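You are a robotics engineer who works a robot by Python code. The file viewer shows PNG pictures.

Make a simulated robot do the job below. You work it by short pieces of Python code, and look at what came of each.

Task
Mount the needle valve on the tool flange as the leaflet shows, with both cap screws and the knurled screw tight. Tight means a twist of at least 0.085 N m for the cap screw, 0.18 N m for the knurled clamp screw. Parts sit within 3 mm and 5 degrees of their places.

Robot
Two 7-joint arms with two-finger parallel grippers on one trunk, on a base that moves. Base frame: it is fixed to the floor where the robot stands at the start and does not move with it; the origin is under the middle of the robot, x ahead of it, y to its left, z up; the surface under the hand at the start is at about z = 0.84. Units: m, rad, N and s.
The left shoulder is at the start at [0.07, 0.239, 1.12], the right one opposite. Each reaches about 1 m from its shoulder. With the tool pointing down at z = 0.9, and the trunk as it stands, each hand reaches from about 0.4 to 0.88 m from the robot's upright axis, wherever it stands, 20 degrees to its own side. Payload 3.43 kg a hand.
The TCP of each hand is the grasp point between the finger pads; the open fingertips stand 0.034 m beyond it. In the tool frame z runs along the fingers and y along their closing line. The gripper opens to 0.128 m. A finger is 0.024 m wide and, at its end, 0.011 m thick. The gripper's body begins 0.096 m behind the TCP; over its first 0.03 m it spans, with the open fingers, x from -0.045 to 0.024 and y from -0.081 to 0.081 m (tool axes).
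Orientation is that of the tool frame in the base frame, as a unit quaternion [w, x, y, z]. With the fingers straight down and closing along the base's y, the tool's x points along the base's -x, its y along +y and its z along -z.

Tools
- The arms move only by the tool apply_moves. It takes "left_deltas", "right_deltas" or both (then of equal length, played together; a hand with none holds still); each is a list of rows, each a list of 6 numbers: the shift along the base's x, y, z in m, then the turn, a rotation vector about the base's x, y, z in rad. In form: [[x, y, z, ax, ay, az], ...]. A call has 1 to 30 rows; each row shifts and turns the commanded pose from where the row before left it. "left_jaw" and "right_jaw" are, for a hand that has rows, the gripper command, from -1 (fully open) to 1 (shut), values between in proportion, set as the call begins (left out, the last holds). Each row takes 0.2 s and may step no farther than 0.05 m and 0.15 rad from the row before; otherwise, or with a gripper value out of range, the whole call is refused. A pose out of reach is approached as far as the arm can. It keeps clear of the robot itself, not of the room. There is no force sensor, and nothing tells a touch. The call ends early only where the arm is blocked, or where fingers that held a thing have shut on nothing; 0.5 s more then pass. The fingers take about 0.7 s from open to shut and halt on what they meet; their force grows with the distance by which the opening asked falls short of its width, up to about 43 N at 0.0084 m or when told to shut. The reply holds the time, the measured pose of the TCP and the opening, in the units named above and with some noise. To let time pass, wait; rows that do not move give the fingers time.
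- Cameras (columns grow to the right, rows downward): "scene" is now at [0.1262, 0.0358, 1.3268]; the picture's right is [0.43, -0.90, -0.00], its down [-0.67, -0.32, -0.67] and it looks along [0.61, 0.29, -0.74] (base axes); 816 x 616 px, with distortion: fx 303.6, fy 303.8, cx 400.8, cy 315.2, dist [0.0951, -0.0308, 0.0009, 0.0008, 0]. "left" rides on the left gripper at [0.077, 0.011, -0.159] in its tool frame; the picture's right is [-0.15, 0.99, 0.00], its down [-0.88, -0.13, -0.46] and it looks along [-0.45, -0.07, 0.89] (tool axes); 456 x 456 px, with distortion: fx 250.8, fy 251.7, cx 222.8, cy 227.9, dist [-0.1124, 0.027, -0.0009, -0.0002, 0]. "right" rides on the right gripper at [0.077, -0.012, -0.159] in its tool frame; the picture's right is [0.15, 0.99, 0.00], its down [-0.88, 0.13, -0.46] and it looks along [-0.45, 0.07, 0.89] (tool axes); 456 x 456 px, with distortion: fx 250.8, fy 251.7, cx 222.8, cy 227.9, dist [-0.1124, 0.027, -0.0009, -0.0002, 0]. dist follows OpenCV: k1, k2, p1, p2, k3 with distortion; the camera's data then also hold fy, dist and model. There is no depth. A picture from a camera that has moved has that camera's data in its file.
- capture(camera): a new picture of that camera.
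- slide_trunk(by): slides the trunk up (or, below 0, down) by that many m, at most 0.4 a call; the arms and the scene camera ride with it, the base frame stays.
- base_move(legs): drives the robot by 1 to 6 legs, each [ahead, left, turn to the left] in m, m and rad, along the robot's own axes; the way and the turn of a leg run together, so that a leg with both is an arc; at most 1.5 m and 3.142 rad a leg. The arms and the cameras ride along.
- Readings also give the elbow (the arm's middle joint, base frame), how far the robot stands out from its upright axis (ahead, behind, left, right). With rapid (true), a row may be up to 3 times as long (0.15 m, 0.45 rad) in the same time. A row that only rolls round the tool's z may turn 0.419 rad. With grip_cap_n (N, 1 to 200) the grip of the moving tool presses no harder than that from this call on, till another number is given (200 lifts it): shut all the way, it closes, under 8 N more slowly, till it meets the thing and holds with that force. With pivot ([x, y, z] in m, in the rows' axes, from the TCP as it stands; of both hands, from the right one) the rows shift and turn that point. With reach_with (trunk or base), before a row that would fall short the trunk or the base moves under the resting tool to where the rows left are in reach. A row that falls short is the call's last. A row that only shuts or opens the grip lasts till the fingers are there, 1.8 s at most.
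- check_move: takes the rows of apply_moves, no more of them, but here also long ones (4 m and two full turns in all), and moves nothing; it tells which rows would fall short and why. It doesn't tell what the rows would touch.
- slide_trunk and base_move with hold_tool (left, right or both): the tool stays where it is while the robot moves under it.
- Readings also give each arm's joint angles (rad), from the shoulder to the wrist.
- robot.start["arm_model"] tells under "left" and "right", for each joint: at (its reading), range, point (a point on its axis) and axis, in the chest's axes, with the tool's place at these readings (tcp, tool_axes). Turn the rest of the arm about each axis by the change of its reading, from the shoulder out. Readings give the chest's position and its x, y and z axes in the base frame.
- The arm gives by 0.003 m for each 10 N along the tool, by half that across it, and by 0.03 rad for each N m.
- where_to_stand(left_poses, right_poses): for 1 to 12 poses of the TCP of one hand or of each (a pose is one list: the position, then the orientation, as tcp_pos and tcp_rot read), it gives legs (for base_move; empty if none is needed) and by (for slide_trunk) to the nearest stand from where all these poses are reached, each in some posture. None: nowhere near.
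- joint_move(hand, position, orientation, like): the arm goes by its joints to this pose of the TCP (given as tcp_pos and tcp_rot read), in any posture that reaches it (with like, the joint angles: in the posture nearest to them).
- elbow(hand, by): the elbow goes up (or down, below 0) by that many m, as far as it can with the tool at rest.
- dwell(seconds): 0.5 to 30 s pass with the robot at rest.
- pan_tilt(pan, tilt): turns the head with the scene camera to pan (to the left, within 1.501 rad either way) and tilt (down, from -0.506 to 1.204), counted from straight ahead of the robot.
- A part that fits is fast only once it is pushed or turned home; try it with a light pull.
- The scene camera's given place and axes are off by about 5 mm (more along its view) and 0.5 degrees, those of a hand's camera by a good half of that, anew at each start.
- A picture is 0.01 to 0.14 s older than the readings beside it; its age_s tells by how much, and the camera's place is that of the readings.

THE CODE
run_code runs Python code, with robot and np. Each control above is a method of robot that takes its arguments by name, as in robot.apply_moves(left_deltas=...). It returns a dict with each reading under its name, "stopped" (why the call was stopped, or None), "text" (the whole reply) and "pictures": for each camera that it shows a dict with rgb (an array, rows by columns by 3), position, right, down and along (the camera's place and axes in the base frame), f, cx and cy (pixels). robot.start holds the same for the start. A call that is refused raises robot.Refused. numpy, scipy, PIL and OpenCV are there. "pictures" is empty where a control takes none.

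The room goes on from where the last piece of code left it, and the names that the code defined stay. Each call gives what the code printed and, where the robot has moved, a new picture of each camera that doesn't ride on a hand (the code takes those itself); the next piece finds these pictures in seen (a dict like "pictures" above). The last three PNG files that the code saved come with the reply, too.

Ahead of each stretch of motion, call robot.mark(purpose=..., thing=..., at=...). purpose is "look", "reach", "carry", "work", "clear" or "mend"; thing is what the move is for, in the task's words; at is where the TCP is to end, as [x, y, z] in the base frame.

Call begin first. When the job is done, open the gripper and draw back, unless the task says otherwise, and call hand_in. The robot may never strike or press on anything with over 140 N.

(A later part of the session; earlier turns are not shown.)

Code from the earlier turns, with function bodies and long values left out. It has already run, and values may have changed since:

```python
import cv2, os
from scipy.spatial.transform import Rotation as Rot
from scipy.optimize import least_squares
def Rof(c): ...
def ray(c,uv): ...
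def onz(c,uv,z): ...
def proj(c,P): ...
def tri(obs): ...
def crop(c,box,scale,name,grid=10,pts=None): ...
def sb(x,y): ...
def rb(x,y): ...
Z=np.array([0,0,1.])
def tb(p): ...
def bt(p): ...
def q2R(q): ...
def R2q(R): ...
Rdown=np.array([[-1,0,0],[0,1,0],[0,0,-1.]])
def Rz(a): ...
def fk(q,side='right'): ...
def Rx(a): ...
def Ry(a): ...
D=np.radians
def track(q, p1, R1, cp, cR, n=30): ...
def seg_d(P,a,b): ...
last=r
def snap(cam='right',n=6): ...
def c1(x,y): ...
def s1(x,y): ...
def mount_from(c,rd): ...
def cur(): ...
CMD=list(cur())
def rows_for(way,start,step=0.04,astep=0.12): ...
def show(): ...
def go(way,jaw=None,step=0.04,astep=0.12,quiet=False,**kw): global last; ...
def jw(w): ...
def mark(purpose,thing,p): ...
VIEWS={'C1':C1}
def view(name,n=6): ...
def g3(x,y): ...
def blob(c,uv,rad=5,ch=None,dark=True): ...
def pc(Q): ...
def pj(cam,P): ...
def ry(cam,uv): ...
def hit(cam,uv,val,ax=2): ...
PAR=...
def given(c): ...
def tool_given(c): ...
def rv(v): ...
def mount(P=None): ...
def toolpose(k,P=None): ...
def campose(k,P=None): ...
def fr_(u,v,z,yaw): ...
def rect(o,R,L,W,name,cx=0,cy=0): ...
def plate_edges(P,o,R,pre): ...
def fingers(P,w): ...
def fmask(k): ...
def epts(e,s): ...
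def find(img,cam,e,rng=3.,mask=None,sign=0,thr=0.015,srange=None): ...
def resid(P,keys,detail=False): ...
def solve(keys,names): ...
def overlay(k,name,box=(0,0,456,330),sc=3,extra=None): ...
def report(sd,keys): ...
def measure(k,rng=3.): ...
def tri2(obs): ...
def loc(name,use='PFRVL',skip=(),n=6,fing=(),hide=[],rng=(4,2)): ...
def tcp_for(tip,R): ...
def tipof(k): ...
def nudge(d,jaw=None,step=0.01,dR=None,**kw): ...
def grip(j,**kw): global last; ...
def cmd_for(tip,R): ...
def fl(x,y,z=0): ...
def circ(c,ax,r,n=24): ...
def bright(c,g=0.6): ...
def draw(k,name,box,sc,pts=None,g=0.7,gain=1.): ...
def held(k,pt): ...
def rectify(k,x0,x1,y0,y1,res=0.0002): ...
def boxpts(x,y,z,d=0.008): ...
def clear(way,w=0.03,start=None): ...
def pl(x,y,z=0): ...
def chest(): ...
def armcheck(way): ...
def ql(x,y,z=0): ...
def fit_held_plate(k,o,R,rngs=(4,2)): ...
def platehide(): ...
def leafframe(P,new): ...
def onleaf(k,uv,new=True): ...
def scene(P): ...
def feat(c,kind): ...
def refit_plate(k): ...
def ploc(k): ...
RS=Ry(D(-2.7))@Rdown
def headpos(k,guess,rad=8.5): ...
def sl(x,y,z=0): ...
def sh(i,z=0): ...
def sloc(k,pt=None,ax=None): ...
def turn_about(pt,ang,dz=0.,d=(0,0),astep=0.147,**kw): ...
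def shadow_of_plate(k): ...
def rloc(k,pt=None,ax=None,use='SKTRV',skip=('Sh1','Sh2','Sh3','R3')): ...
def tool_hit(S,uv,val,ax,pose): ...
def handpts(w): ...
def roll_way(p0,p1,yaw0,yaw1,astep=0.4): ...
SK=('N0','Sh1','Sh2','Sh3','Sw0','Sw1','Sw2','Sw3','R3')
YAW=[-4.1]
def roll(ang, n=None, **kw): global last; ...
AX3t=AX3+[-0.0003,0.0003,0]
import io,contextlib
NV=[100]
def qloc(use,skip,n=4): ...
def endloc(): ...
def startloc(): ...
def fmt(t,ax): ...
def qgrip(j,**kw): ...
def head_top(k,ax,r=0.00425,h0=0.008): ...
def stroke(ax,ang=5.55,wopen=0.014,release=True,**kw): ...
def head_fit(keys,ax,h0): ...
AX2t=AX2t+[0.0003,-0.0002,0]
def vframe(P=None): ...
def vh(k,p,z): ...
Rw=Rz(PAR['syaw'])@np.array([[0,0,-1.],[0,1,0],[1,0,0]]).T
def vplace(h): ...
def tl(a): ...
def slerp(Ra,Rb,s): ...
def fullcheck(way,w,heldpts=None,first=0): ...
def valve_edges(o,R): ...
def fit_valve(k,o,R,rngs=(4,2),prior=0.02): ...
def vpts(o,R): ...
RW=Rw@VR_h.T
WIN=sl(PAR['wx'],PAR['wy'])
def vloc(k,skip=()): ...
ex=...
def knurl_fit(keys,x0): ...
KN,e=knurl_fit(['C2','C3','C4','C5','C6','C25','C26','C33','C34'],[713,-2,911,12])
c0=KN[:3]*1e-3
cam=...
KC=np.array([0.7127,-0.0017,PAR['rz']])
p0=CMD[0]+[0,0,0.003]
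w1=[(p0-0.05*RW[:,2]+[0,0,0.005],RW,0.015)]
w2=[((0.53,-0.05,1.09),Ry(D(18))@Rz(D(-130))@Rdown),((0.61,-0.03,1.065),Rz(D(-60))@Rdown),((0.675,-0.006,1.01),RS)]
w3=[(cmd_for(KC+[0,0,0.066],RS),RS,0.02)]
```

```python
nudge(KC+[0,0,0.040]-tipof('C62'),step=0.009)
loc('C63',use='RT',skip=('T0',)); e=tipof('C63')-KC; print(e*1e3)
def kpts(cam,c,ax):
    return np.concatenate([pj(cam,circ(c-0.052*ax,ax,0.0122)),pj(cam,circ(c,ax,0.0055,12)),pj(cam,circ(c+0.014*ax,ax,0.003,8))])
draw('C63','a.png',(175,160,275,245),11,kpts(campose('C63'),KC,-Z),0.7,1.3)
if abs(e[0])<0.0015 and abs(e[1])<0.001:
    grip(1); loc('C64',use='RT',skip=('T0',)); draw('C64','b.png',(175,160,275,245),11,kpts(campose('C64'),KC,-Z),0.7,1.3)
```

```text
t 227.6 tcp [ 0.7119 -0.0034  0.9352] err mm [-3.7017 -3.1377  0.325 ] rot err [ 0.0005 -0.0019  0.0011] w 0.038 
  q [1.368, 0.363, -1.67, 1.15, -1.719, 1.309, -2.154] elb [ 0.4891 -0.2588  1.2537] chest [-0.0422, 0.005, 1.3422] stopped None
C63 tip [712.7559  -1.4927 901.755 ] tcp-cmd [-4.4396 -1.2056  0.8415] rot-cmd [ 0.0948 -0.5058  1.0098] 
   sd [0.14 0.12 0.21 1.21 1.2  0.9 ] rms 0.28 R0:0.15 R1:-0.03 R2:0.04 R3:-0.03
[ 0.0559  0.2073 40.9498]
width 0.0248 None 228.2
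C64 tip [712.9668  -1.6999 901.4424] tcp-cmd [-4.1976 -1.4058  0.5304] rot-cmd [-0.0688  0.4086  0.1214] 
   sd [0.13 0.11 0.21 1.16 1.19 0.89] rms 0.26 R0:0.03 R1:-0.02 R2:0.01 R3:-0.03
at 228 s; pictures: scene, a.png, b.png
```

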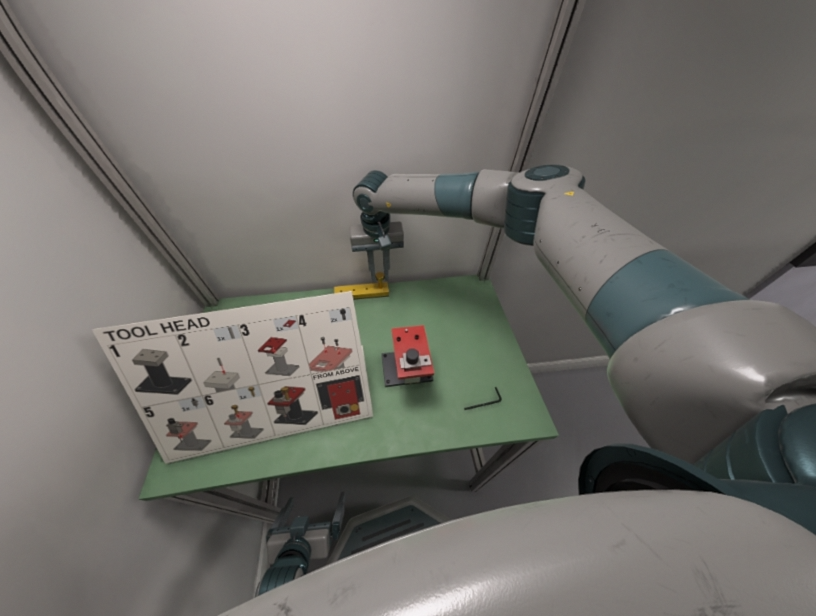

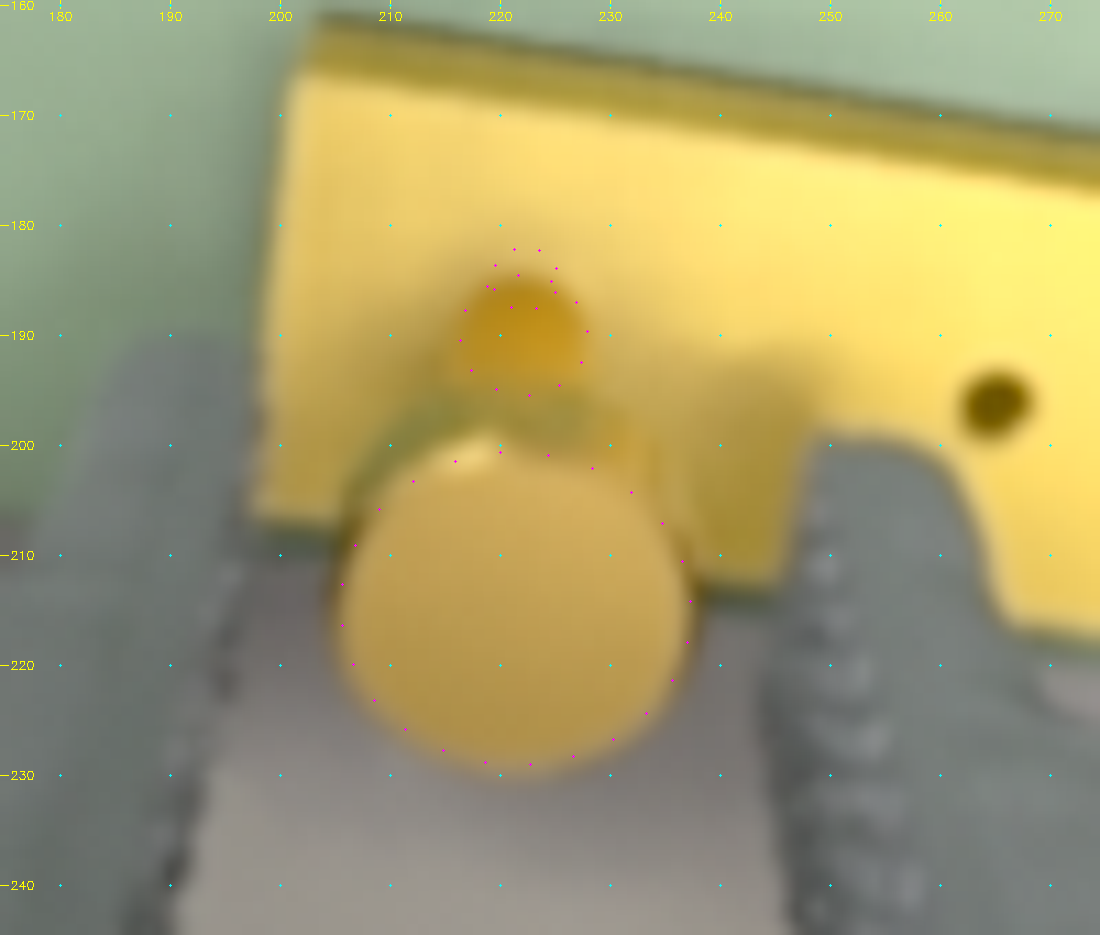

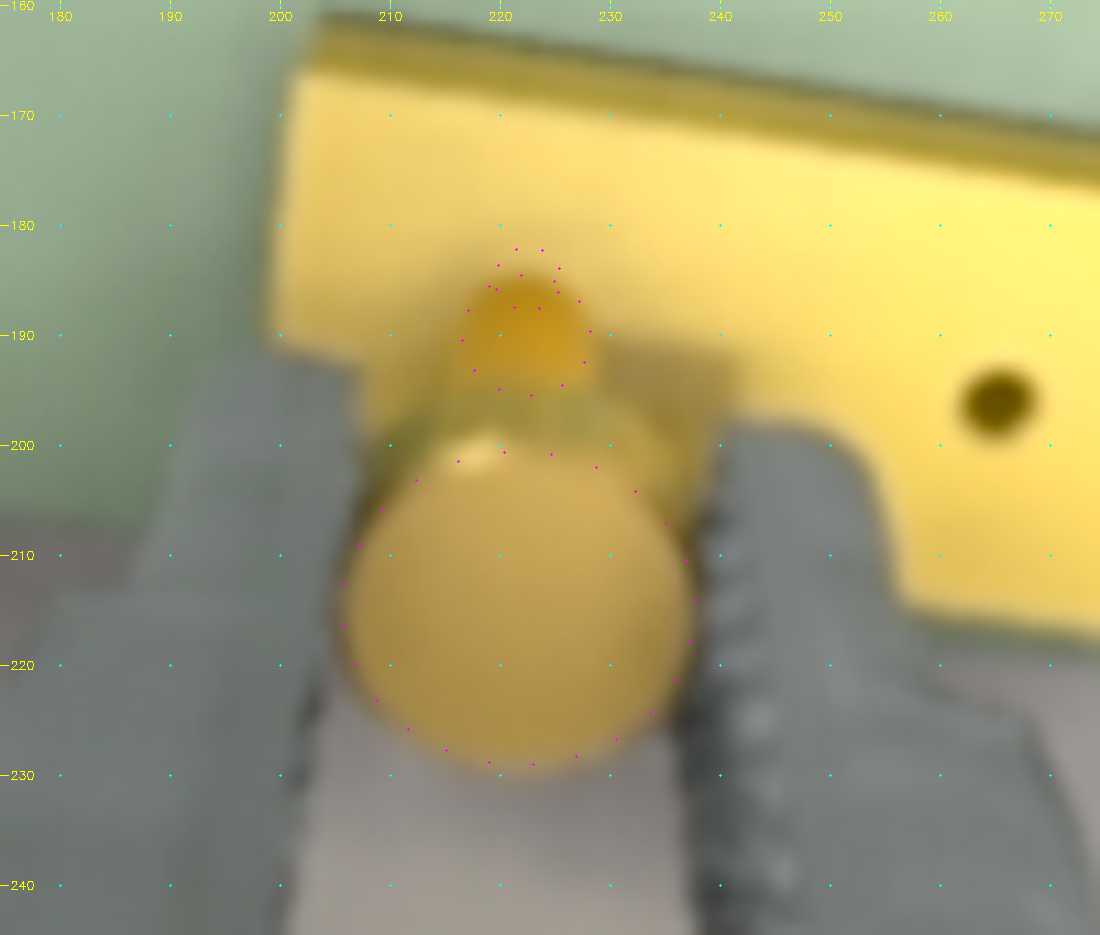

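```python
p,R=toolpose('C64'); K_S=R.T@(KC-p); K_AX=R.T@[0,0,-1]; K_TIP=K_S+0.014*K_AX; print(K_S,K_AX)
AX4=sh(4,0.005); OFF=np.array([-0.004,-0.002,0.0003])
RK=Rz(1.1)@RS
tgt=AX4+[0,0,0.008]-RK@K_TIP-OFF
p0=CMD[0].copy()
way=[(p0+[0,0,0.028],RS,0.009),(p0+[-0.02,-0.01,0.085],RS),((0.60,-0.06,1.085),Rz(0.3)@RS),((0.44,-0.085,1.10),RK),(tgt+[0.006,-0.002,0.012],RK,0.025),(tgt,RK,0.01)]
c=AX4+[0,0,0.005]-OFF
turn=[(c-Rz(-a)@RK@K_S,Rz(-a)@RK) for a in np.arange(0,5.3,0.65)]
clear(way+turn,0.025); armcheck(way+turn)
rows,_=rows_for([(w[0],w[1]) for w in way+turn],CMD,1,1); print(len(rows),robot.check_move(right_deltas=rows)['text'])
```

```text
[0.0022 0.     0.0746] [0.0467 0.0001 0.9989]
clearance (leaflet, wall): [(0.122, 0.011), (0.119, 0.011), (0.112, 0.031), (0.102, 0.126), (0.123, 0.26), (0.124, 0.302), (0.119, 0.308), (0.105, 0.308), (0.102, 0.334), (0.097, 0.315), (0.096, 0.306), (0.1, 0.302), (0.098, 0.269), (0.096, 0.261), (0.096, 0.261)]
  q [ 1.4   0.36 -1.66  1.16 -1.7   1.34 -2.15] err 0.000 elbow [ 0.49  -0.257  1.269] forearm-leaflet 0.175
  q [ 1.48  0.44 -1.64  1.32 -1.67  1.42 -2.07] err 0.000 elbow [ 0.489 -0.288  1.301] forearm-leaflet 0.186
  q [ 1.57  0.66 -1.62  1.79 -1.63  1.49 -2.14] err 0.000 elbow [ 0.462 -0.38   1.339] forearm-leaflet 0.201
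  q [ 1.59  0.81 -1.62  2.31 -1.61  1.5  -2.57] err 0.000 elbow [ 0.433 -0.435  1.348] forearm-leaflet 0.212
  q [ 1.57  0.77 -1.64  2.42 -1.65  1.49 -2.42] err 0.000 elbow [ 0.442 -0.42   1.34 ] forearm-leaflet 0.231
  q [ 1.55  0.76 -1.65  2.44 -1.69  1.49 -2.39] err 0.000 elbow [ 0.443 -0.417  1.331] forearm-leaflet 0.223
  q [ 1.51  0.76 -1.67  2.43 -1.74  1.48 -2.39] err 0.000 elbow [ 0.443 -0.416  1.32 ] forearm-leaflet 0.210
  q [ 1.49  0.74 -1.64  2.44 -1.76  1.53 -1.72] err 0.000 elbow [ 0.446 -0.409  1.312] forearm-leaflet 0.210
  q [ 1.46  0.72 -1.61  2.43 -1.75  1.58 -1.06] err 0.000 elbow [ 0.45  -0.401  1.303] forearm-leaflet 0.206
  q [ 1.44  0.7  -1.58  2.41 -1.73  1.63 -0.41] err 0.000 elbow [ 0.453 -0.394  1.295] forearm-leaflet 0.201
  q [ 1.41  0.7  -1.55  2.39 -1.7   1.65  0.22] err 0.000 elbow [ 0.452 -0.393  1.288] forearm-leaflet 0.196
  q [ 1.39  0.7  -1.51  2.37 -1.68  1.66  0.84] err 0.000 elbow [ 0.449 -0.396  1.28 ] forearm-leaflet 0.194
  q [ 1.36  0.72 -1.48  2.36 -1.67  1.65  1.46] err 0.000 elbow [ 0.444 -0.404  1.274] forearm-leaflet 0.194
  q [ 1.33  0.74 -1.45  2.37 -1.68  1.65  2.09] err 0.000 elbow [ 0.439 -0.412  1.267] forearm-leaflet 0.196
  q [ 1.31  0.76 -1.42  2.39 -1.7   1.65  2.74] err 0.000 elbow [ 0.434 -0.418  1.26 ] forearm-leaflet 0.200
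15 every row is in reach
at 228 s; pictures: scene
```

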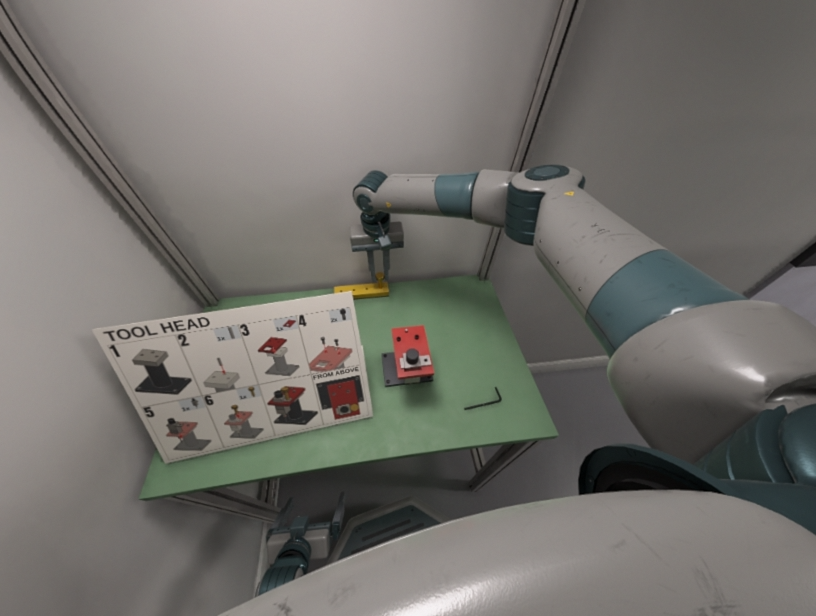

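```python
mark('carry','knurled clamp screw',tgt-[0,0,0.015])
go(way[:4],astep=0.145)
def valvehide(k):
    o=WIN+[0,0,-0.0237]; cam=campose(k)
    return [cv2.convexHull(pj(cam,o+B@Rw.T).astype(np.float32))[:,0] for B in (boxpts((-.037,-.022),(-.0165,.0165),(-.0165,.0165)),boxpts((-.061,-.037),(-.012,.012),(-.012,.012)),boxpts((-.029,-.022),(-.038,.024),(-.011,.011)))]+[cv2.convexHull(kpts(mount(),K_S,K_AX).astype(np.float32))[:,0]]
def kloc(k,use='SKTNE',n=6):
    view(k,n); loc(k,use=use,skip=SK+('Sh4',),hide=valvehide(k),rng=(3,1.5))
    print('  tip - hole',(held(k,K_TIP)-AX4)*1e3,'shoulder',(held(k,K_S)-AX4)*1e3)
kloc('C65')
go(way[4:]); kloc('C66')
overlay('C65','a.png',extra=pj(campose('C65'),circ(AX4,Z,0.0038,12)))
u=pj(campose('C65'),AX4).astype(int); print(u)
draw('C65','b.png',(195,140,305,220),11,np.r_[kpts(mount(),K_S,K_AX),pj(campose('C65'),circ(AX4,Z,0.0038,12))],0.7,1.1)
draw('C66','c.png',(185,155,265,235),12,None,0.7,1.1)
```

```text
t 232.0 tcp [ 0.4366 -0.0889  1.0995] err mm [-3.4442 -3.9418 -0.5   ] rot err [ 0.0006 -0.0012  0.0012] w 0.0248 
  q [1.606, 0.817, -1.625, 2.321, -1.6, 1.494, -2.567] elb [ 0.4316 -0.4396  1.3502] chest [-0.0419, 0.0041, 1.3394] stopped None
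C65 tip [ 437.2889  -87.3328 1066.037 ] tcp-cmd [-3.5366 -3.758  -0.0029] rot-cmd [-0.0439 -2.881  -0.8803] 
   sd [0.16 0.17 0.18 0.63 0.59 0.32] rms 0.23 N1:0.55 S1:-0.59 S2:-0.17 S3:-0.17 E0:-0.18 E2:0.14 E3:0.02 E4:0.14 E6:0.19 K0a:-0.14 K0b:0.03 K1a:-0.25 K1b:0.05 T0:-0.03 T1:0.36
  tip - hole [ 48.6786 -14.0905  31.5123] shoulder [ 48.6365 -14.0954  45.5122]
t 233.3 tcp [ 0.3875 -0.0768  1.0763] err mm [-4.5371 -4.1366  0.1131] rot err [ 0.0025 -0.0004 -0.0044] w 0.0248 
  q [1.574, 0.764, -1.674, 2.447, -1.681, 1.47, -2.384] elb [ 0.4442 -0.4174  1.3366] chest [-0.0418, 0.0045, 1.3399] stopped None
C66 tip [ 389.161   -74.7703 1042.7648] tcp-cmd [-3.5964 -3.5454  0.5396] rot-cmd [ 0.6081  0.3551 -1.2479] 
   sd [0.13 0.14 0.15 0.65 0.66 0.36] rms 0.11 S0:0.00 S1:-0.12 S2:-0.04 S3:-0.06 E6:-0.03 K0a:-0.07 K0b:-0.09 K1a:-0.11 K1b:-0.13 T0:0.06
  tip - hole [ 0.3737 -1.4923  8.2401] shoulder [ 0.3769 -1.5063 22.2401]
[268 173]
at 233 s; pictures: scene, a.png, b.png, c.png
```

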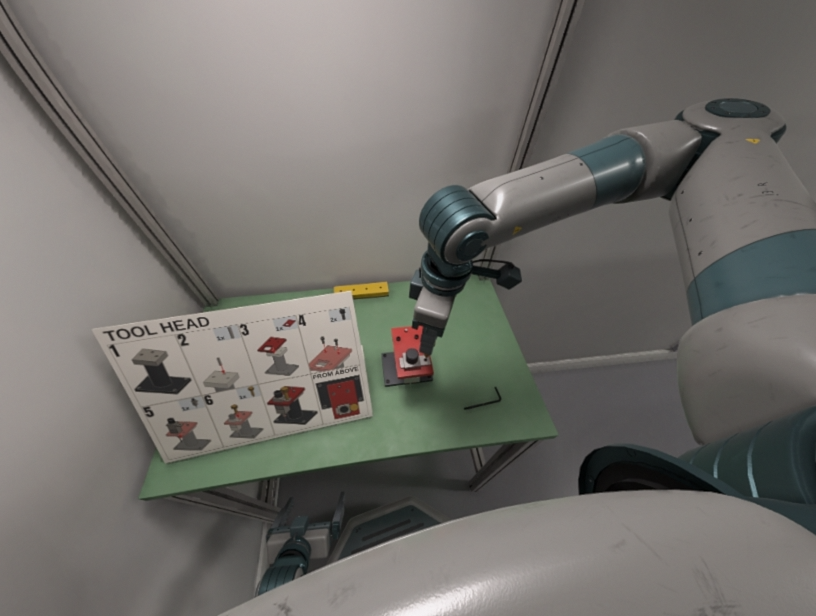

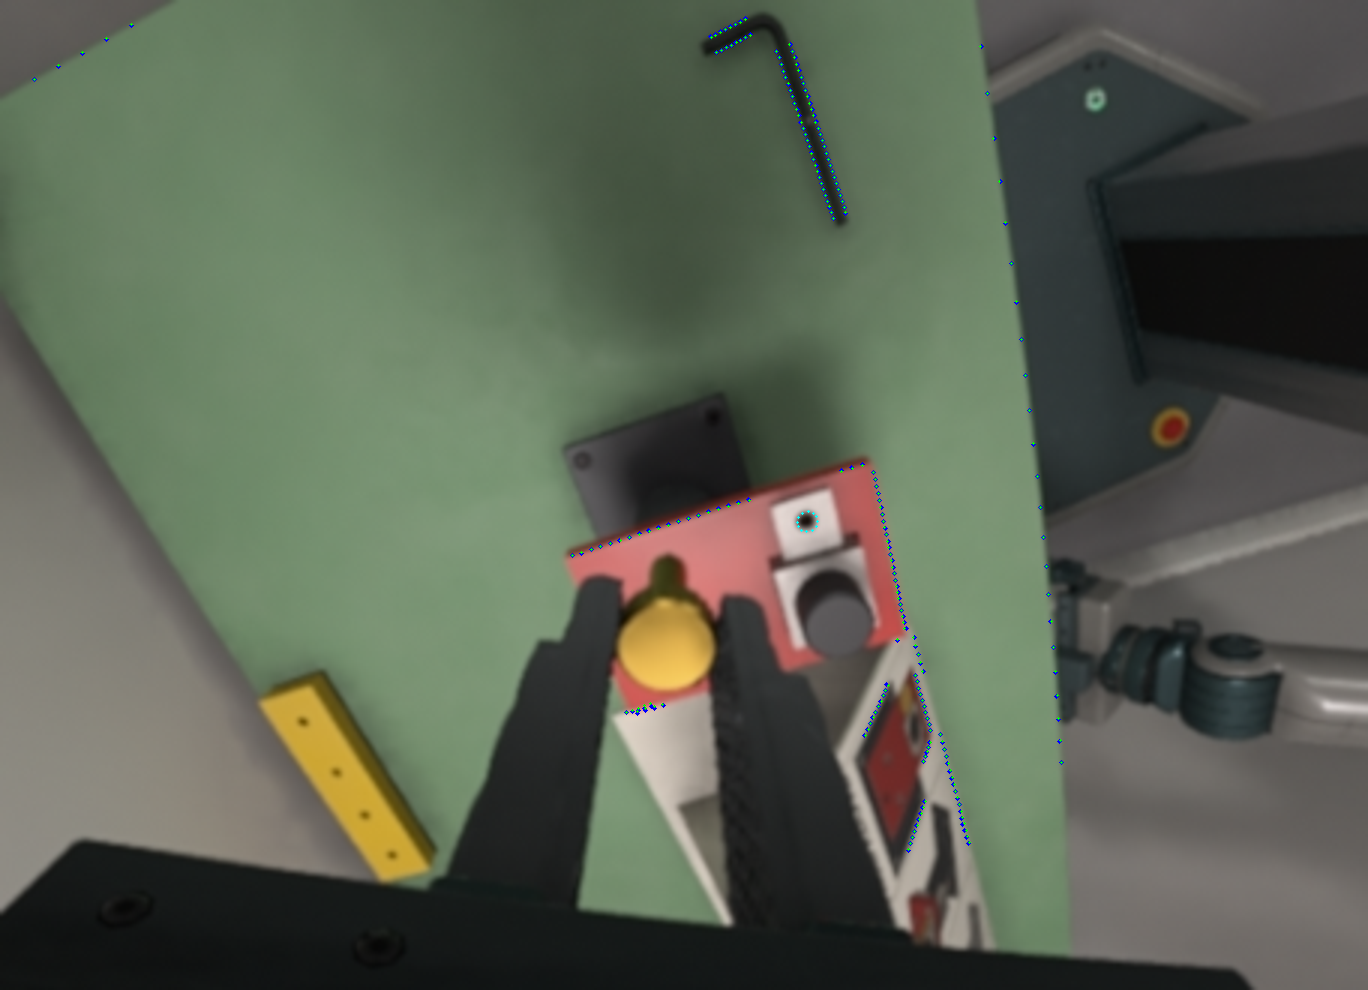

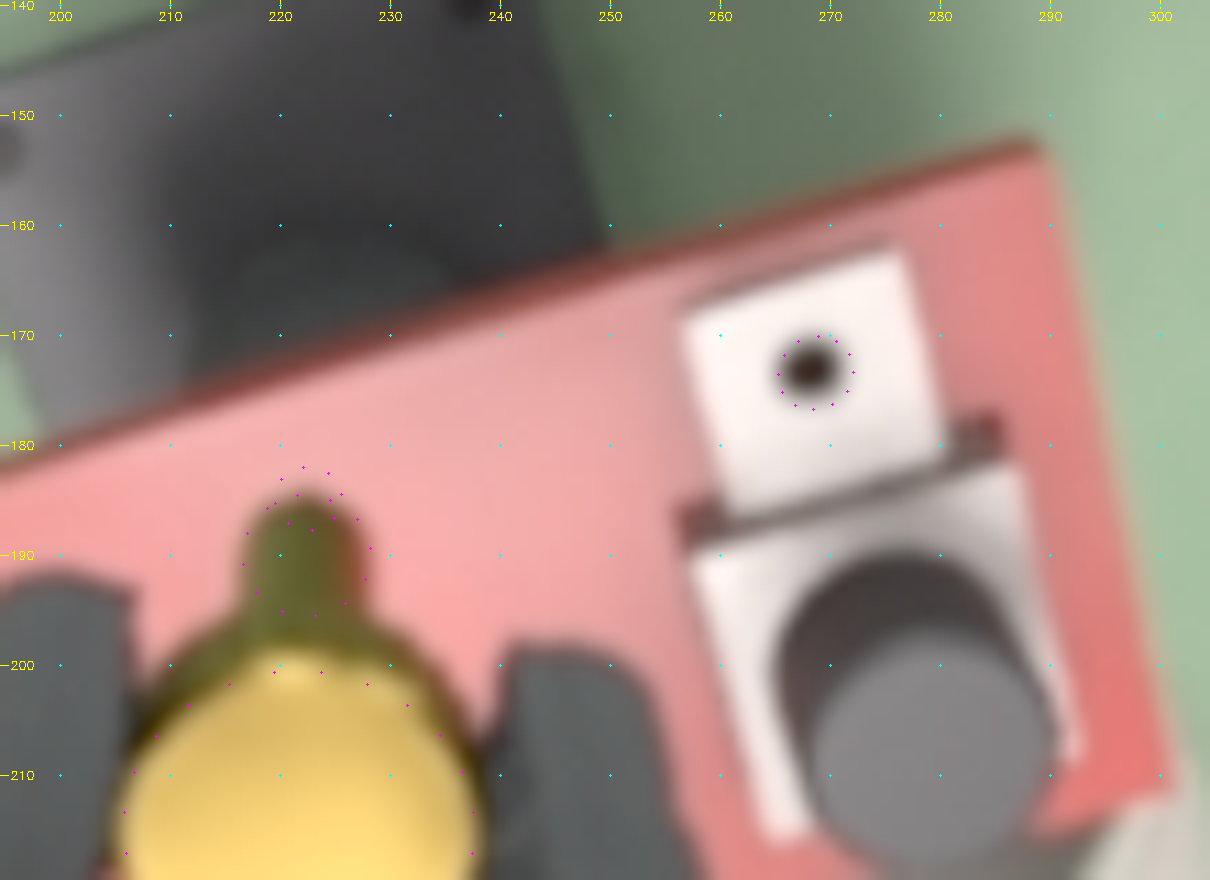

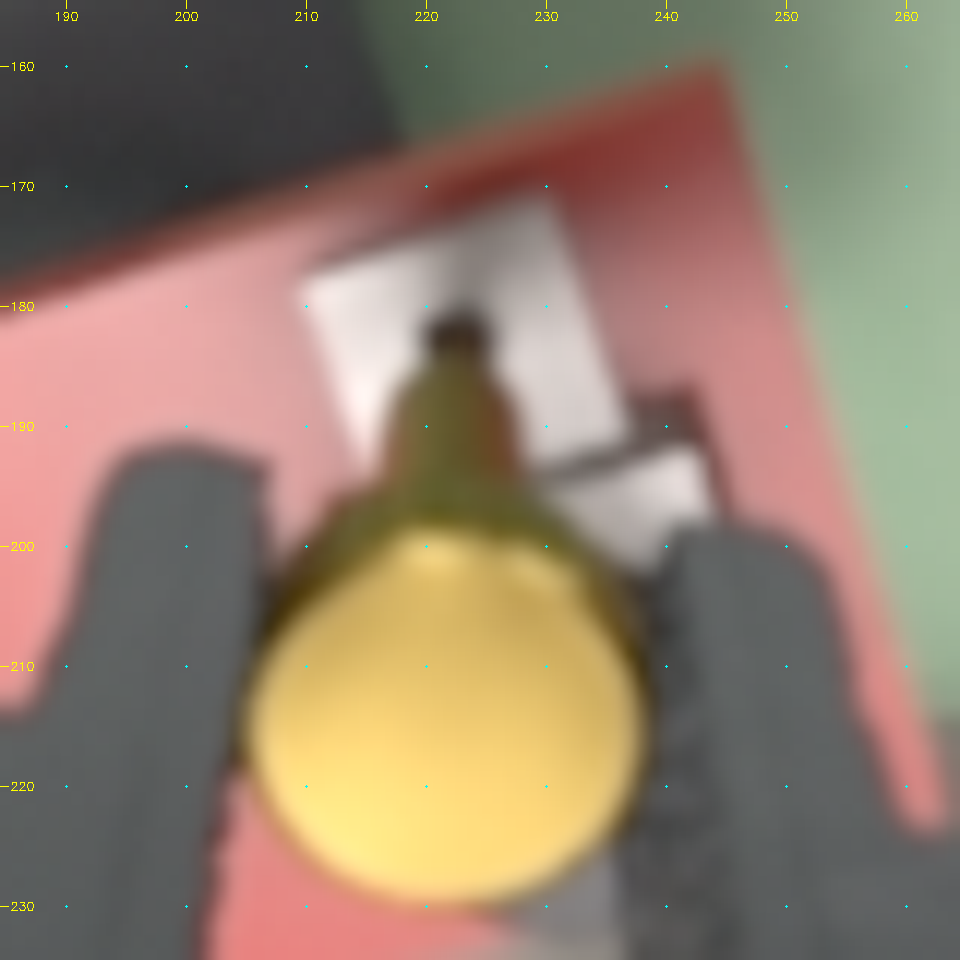

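```python
eh=hit(campose('C65'),blob(VIEWS['C65'],(268.2,173.0),5),AX4[2]); print('ear hole - plate hole',(eh-AX4)*1e3)
AIM=0.5*(eh+AX4)
p0=CMD[0]-(held('C66',K_S)-AIM)
go([(p0+[0,0,0.016],RK),(p0+[0,0,0.0065],RK,0.0025)])
kloc('C67'); e=held('C67',K_S)-AIM
if e[2]<0.0078:
    nudge([-0.5*e[0],-0.5*e[1],-0.0045],step=0.002); kloc('C68')
    draw('C68','c.png',(185,155,265,235),12,None,0.7,1.1)
else: draw('C67','c.png',(185,155,265,235),12,None,0.7,1.1)
```

```text
ear hole - plate hole [ 0.3749 -0.5486  0.    ]
t 234.8 tcp [ 0.3875 -0.0747  1.0628] err mm [-4.3326 -3.2145  2.3532] rot err [ 0.001   0.0032 -0.    ] w 0.0249 
  q [1.541, 0.761, -1.689, 2.438, -1.724, 1.461, -2.386] elb [ 0.4428 -0.4177  1.3308] chest [-0.0419, 0.0044, 1.3399] stopped None
C67 tip [ 389.9733  -73.3666 1026.8567] tcp-cmd [-2.5411 -3.3386  0.3741] rot-cmd [-0.4386  1.9067 -0.6964] 
   sd [0.11 0.13 0.14 0.68 0.59 0.36] rms 0.10 S0:-0.01 S1:-0.01 S2:-0.00 S3:-0.03 E6:-0.04 K0a:-0.06 K0b:-0.09 K1b:-0.02 T0:-0.02
  tip - hole [ 1.1013 -0.1458 -7.6675] shoulder [ 1.1263 -0.1452  6.3324]
t 235.6 tcp [ 0.3871 -0.076   1.0602] err mm [-4.2996 -4.484   4.2532] rot err [ 0.0005 -0.0012 -0.0001] w 0.0248 
  q [1.536, 0.761, -1.691, 2.44, -1.733, 1.461, -2.384] elb [ 0.4412 -0.4176  1.3243] chest [-0.0416, 0.0041, 1.3395] stopped None
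C68 tip [ 389.1298  -73.3172 1024.8954] tcp-cmd [-2.9087 -3.2619  2.9113] rot-cmd [ 0.6589  2.0922 -0.6157] 
   sd [0.12 0.13 0.14 0.67 0.64 0.36] rms 0.10 S0:-0.01 S1:-0.08 S2:-0.06 S3:-0.06 E6:-0.00 K0a:-0.03 K0b:-0.08 K1b:-0.02 T0:0.02
  tip - hole [ 0.2478 -0.0364 -9.629 ] shoulder [ 0.2753 -0.0512  4.371 ]
at 236 s; pictures: scene, c.png
```

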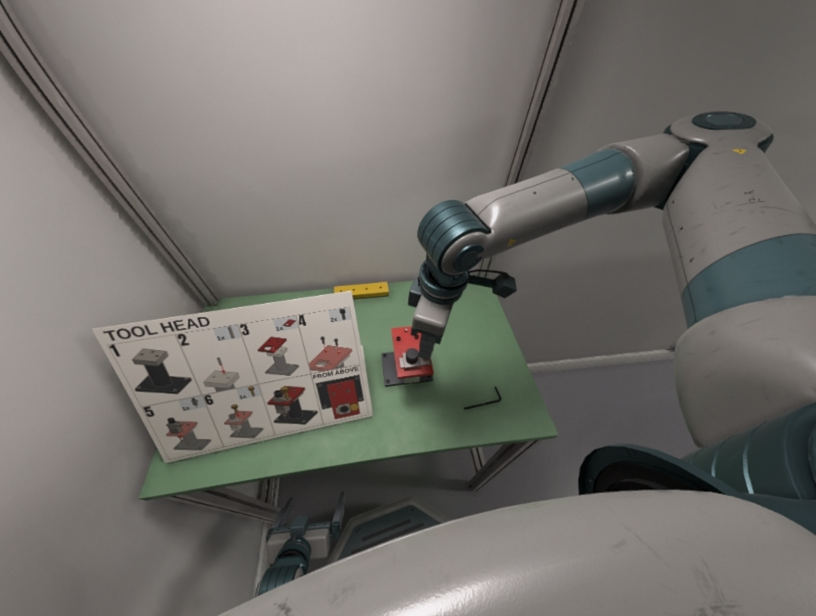

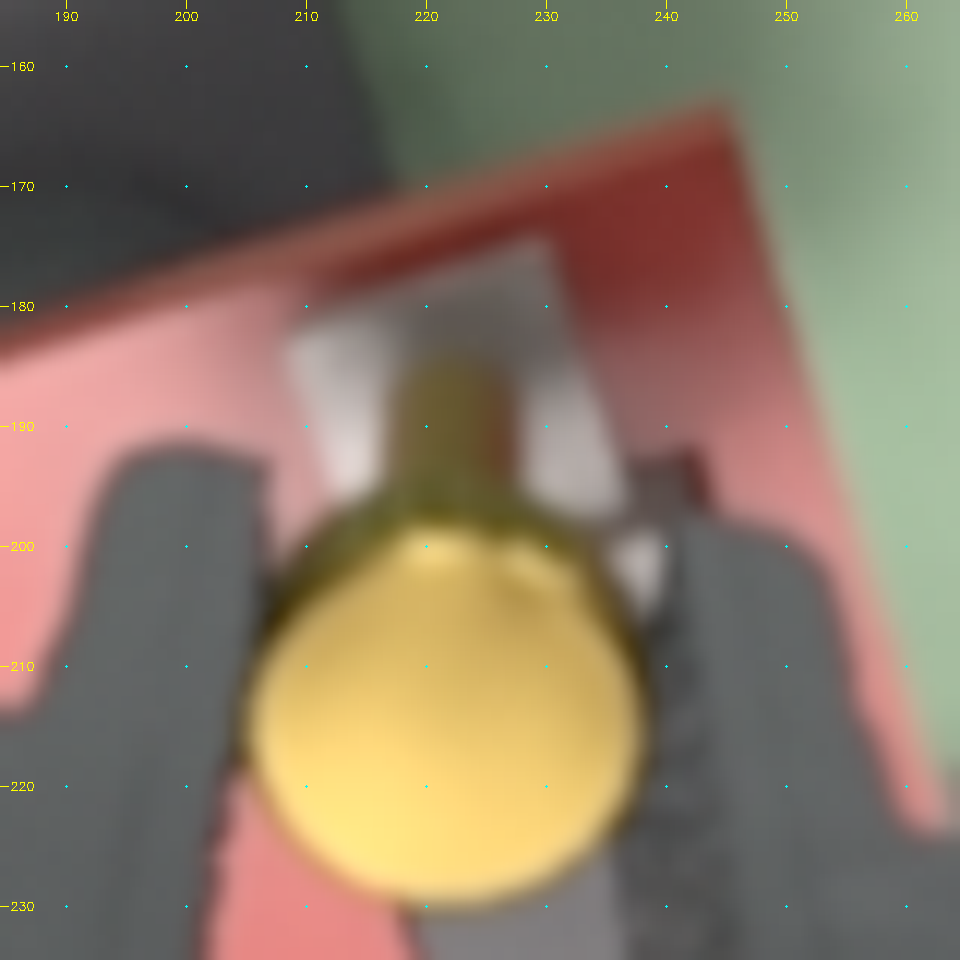

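```python
mark('work','knurled clamp screw',CMD[0])
turn_about(K_S,1.1,0.0,quiet=True); kloc('C69')
turn_about(K_S,3.95,-0.0003); kloc('C70',use='SKTRN'); YAW[0]=-3.95
defl=(toolpose('C70')[0]-CMD[0])[2]
nudge([0,0,defl+0.001],step=0.002); kloc('C71',use='SKTRN')
overlay('C71','a.png')
```

```text
C69 tip [ 388.8198  -73.3918 1025.0143] tcp-cmd [-3.4517 -3.1007  3.0284] rot-cmd [ 0.1287 -0.8395  3.8674] 
   sd [0.1  0.09 0.07 0.33 0.52 0.22] rms 0.18 N1:0.02 S0:-0.02 S1:-0.01 S2:-0.22 S3:-0.12 E0:0.06 E1:-0.14 E2:0.02 E3:-0.09 E4:-0.02 E5:-0.06 E6:0.08 E7:-0.09 K0a:-0.03 K0b:-0.16 K1a:-0.07 K1b:0.02 T0:-0.05 T1:0.10
  tip - hole [-0.0323  0.079  -9.5105] shoulder [-0.0498  0.0761  4.4895]
t 243.6 tcp [ 0.3904 -0.0756  1.0582] err mm [-2.5559 -4.3285  2.5532] rot err [0.0029 0.0003 0.0018] w 0.0248 
  q [1.326, 0.759, -1.436, 2.395, -1.693, 1.634, 2.594] elb [ 0.4342 -0.4185  1.2665] chest [-0.0408, 0.0045, 1.3402] stopped None
C70 tip [ 389.1077  -73.1791 1024.0274] tcp-cmd [-2.6065 -3.0873  2.3383] rot-cmd [0.7646 3.1268 1.3721] 
   sd [0.13 0.11 0.15 0.48 0.97 0.7 ] rms 0.20 N1:0.12 S0:0.05 S1:0.08 S3:-0.03 K0a:0.04 K0b:-0.13 K1a:-0.07 K1b:-0.11 T0:-0.11 T1:-0.11
  tip - hole [  0.4498   0.1444 -10.4976] shoulder [0.4983 0.1302 3.5023]
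t 244.2 tcp [ 0.3904 -0.0756  1.0582] err mm [-2.5559 -4.3285 -0.7851] rot err [0.0029 0.0003 0.0018] w 0.0248 
  q [1.326, 0.761, -1.436, 2.396, -1.693, 1.634, 2.595] elb [ 0.4342 -0.4185  1.2665] chest [-0.0401, 0.0051, 1.3405] stopped None
C71 tip [ 389.1393  -73.1425 1023.972 ] tcp-cmd [-2.5606 -3.0499 -1.0559] rot-cmd [ 0.6826  3.6064 -0.3609] 
   sd [0.13 0.11 0.15 0.48 0.96 0.67] rms 0.23 N1:0.14 S0:0.05 S1:0.07 S3:-0.08 K0a:0.06 K0b:-0.12 K1a:-0.04 K1b:-0.07 T0:-0.12 T1:-0.11
  tip - hole [  0.455    0.1763 -10.553 ] shoulder [0.5101 0.1633 3.4469]
at 244 s; pictures: scene, a.png
```

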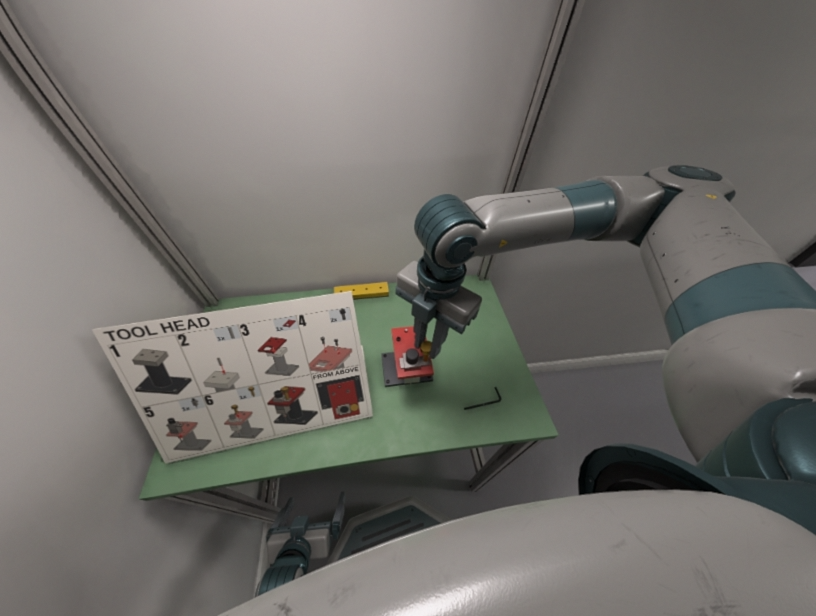

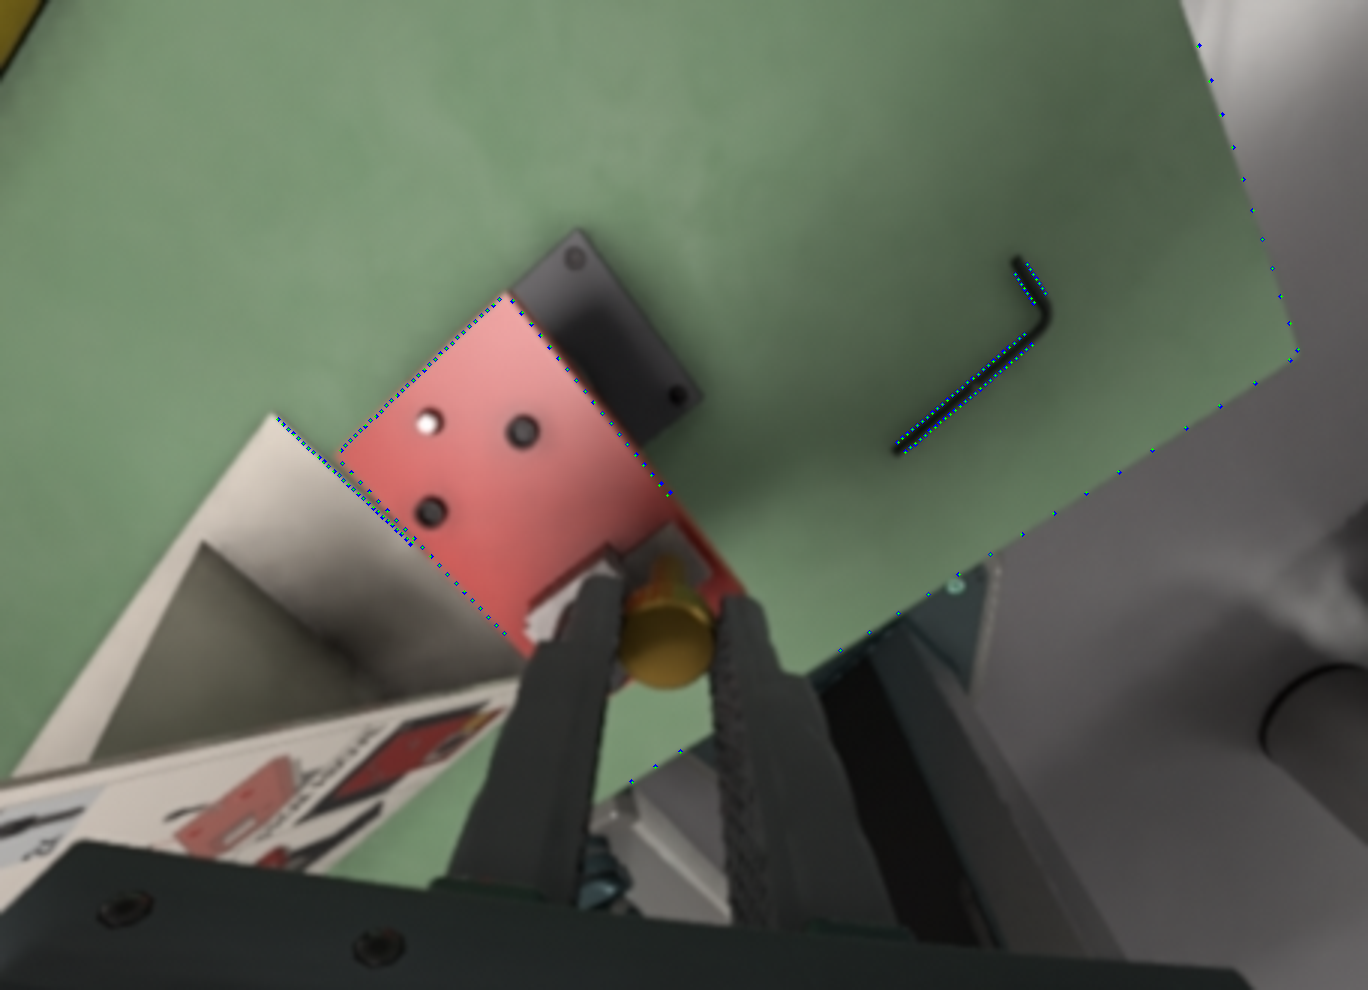

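```python
AX4t=AX4+[0.0002,0.0001,0]; OFF=np.array([-0.0029,-0.0031,0.0003])
nudge([0,0,-0.0013],quiet=True)
qgrip(jw(0.033))
go([(cmd_for(AX4t+[0,0,0.040],Rdown),Rz(YAW[0])@Rdown)],astep=0.03,quiet=True)
def kq(use):
    NV[0]+=1; k='D%d'%NV[0]
    with contextlib.redirect_stdout(io.StringIO()): kloc(k,use,4)
    p,R=toolpose(k); return k,p+R@[0,0,0.034],Rot.from_matrix(R@CMD[1].T).as_rotvec()
def kstroke(ang=5.5,cap=22):
    qgrip(1,grip_cap_n=cap); a=kq('SKTNE'); print(' gripped ',fmt(a,AX4t),last['clock'])
    roll(ang); b=kq('SKTRN'); st=last['stopped']; print(' turned  ',fmt(b,AX4t),st,'q6',last['right_joint angles'][5])
    if st: return 0,0,st,b[0]
    qgrip(jw(0.033)); c=kq('SKTRN'); print(' released',fmt(c,AX4t))
    drawn=(a[1]-b[1])[2]*1e3; lag=(b[2]-c[2])[2]*1e3; print('  drawn in %.2f mm, twist lag %.1f mrad'%(drawn,lag)); return drawn,lag,st,c[0]
for i in range(4):
    roll(YAW[0]-1.55)
    res=kstroke()
    if res[2] or res[0]<0.4 or res[1]>11: break
draw(res[3],'a.png',(150,150,280,245),9,None,0.6,1.3)
```

```text
gripped  D143 tip [ 0.22 -0.21 39.8 ] rot [-2.3  5.7  1.6] q7 -2.833 w 0.0253 250.0
 turned   D144 tip [ 0.37 -0.07 39.19] rot [-0.2  3.1 -0.6] q7 2.641 w 0.0253 None q6 1.669
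 released D145 tip [-0.35  0.25 40.01] rot [0.5 5.1 1.4] q7 2.635 w 0.0323
  drawn in 0.61 mm, twist lag -2.0 mrad
 gripped  D146 tip [ 0.26 -0.12 39.84] rot [2.4 4.8 4. ] q7 -2.836 w 0.0250 258.6
 turned   D147 tip [ 0.38  0.05 39.23] rot [ 0.7  5.1 -0.4] q7 2.642 w 0.0250 None q6 1.66
 released D148 tip [-0.7  -0.19 40.49] rot [ 1.3  6.2 -4.9] q7 2.646 w 0.0333
  drawn in 0.60 mm, twist lag 4.5 mrad
 gripped  D149 tip [ 0.27 -0.26 39.86] rot [2.3 5.8 2.5] q7 -2.836 w 0.0250 267.1
 turned   D150 tip [ 0.4  -0.05 39.27] rot [-0.   4.8  2.3] q7 2.642 w 0.0250 None q6 1.651
 released D151 tip [-0.52 -0.23 40.35] rot [ 0.3  6.5 -2.3] q7 2.644 w 0.0328
  drawn in 0.59 mm, twist lag 4.6 mrad
 gripped  D152 tip [ 0.25 -0.56 39.89] rot [2.9 5.4 4.4] q7 -2.838 w 0.0250 275.2
 turned   D153 tip [ 0.06  0.4  40.61] rot [3.8 6.3 8.2] q7 2.634 w 0.0250 None q6 1.649
 released D154 tip [ 0.1   0.04 39.82] rot [ 4.2  7.3 -2.8] q7 2.641 w 0.0332
  drawn in -0.72 mm, twist lag 11.1 mrad
at 279 s; pictures: scene, a.png
```

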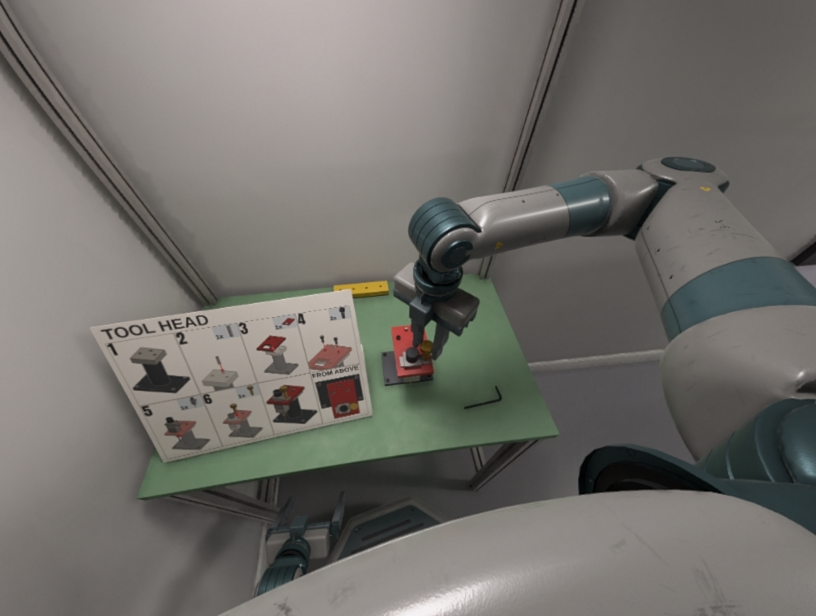

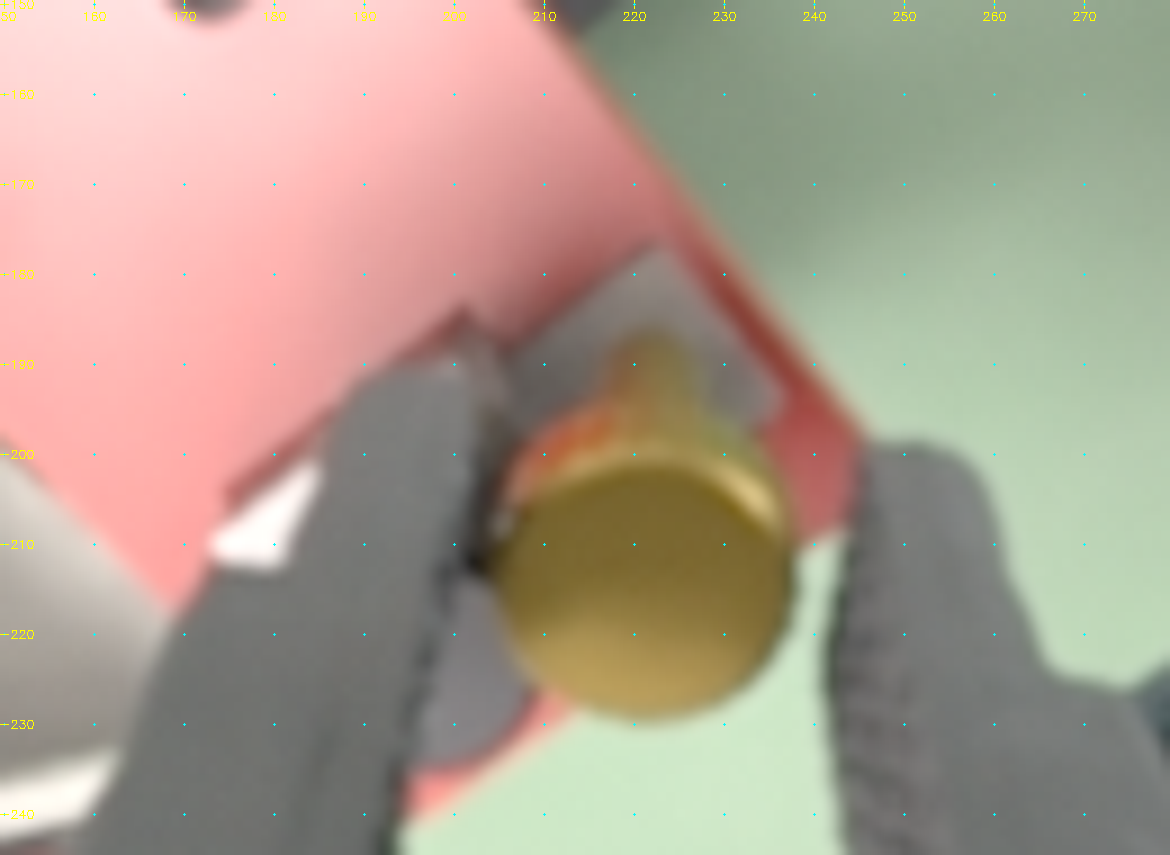

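```python
roll(-0.8)
qgrip(1,grip_cap_n=36); a=kq('SKTRN'); print(' gripped ',fmt(a,AX4t))
roll(0.8,n=5); b=kq('SKTRN'); print(' turned  ',fmt(b,AX4t),last['stopped'])
mark('clear','knurled clamp screw',(0.43,-0.17,1.17))
qgrip(jw(0.06)); c=kq('SKTRN'); print(' released',fmt(c,AX4t))
print('lag mrad',(b[2]-c[2])[2]*1e3)
def ktop(k):
    cam=campose(k); d=AX4t-cam[0]; a0=np.arctan2(d[1],d[0])/(2*np.pi); h=0.053; img=feat(VIEWS[k],'yel')
    for it in range(3):
        m=find(img,cam,('c',AX4t+[0,0,h],np.eye(3),0.01207),3,None,1,0.002,(a0-0.08,a0+0.08,11))
        if m is None: return np.nan
        f=lambda hh: ((m[:,1:3]-pj(cam,epts(('c',AX4t+[0,0,hh],np.eye(3),0.01207),m[:,0])))*m[:,3:5]).sum(1).mean()
        h-=f(h)*1e-4/(f(h+1e-4)-f(h))
    return round(float(h*1e3),1)
print([(k,ktop(k)) for k in ('C71','D145','D148','D151','D154',c[0])],'in rack',KN[2]-PAR['rz']*1e3)
draw(c[0],'a.png',(150,150,280,245),9,None,0.6,1.3)
```

```text
gripped  D155 tip [-0.28 -0.33 40.52] rot [4.2 7.2 1.7] q7 1.840 w 0.0245
 turned   D156 tip [-0.04  0.4  40.43] rot [ 3.6  4.8 10.8] q7 2.634 w 0.0248 None
 released D157 tip [ 0.01  0.04 40.64] rot [ 4.4  6.5 -1. ] q7 2.641 w 0.0598
lag mrad 11.793312712953409
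[('C71', 56.5), ('D145', 56.4), ('D148', 55.5), ('D151', 54.8), ('D154', 54.3), ('D157', 54.2)] in rack 52.940520509981866
at 283 s; pictures: scene, a.png
```

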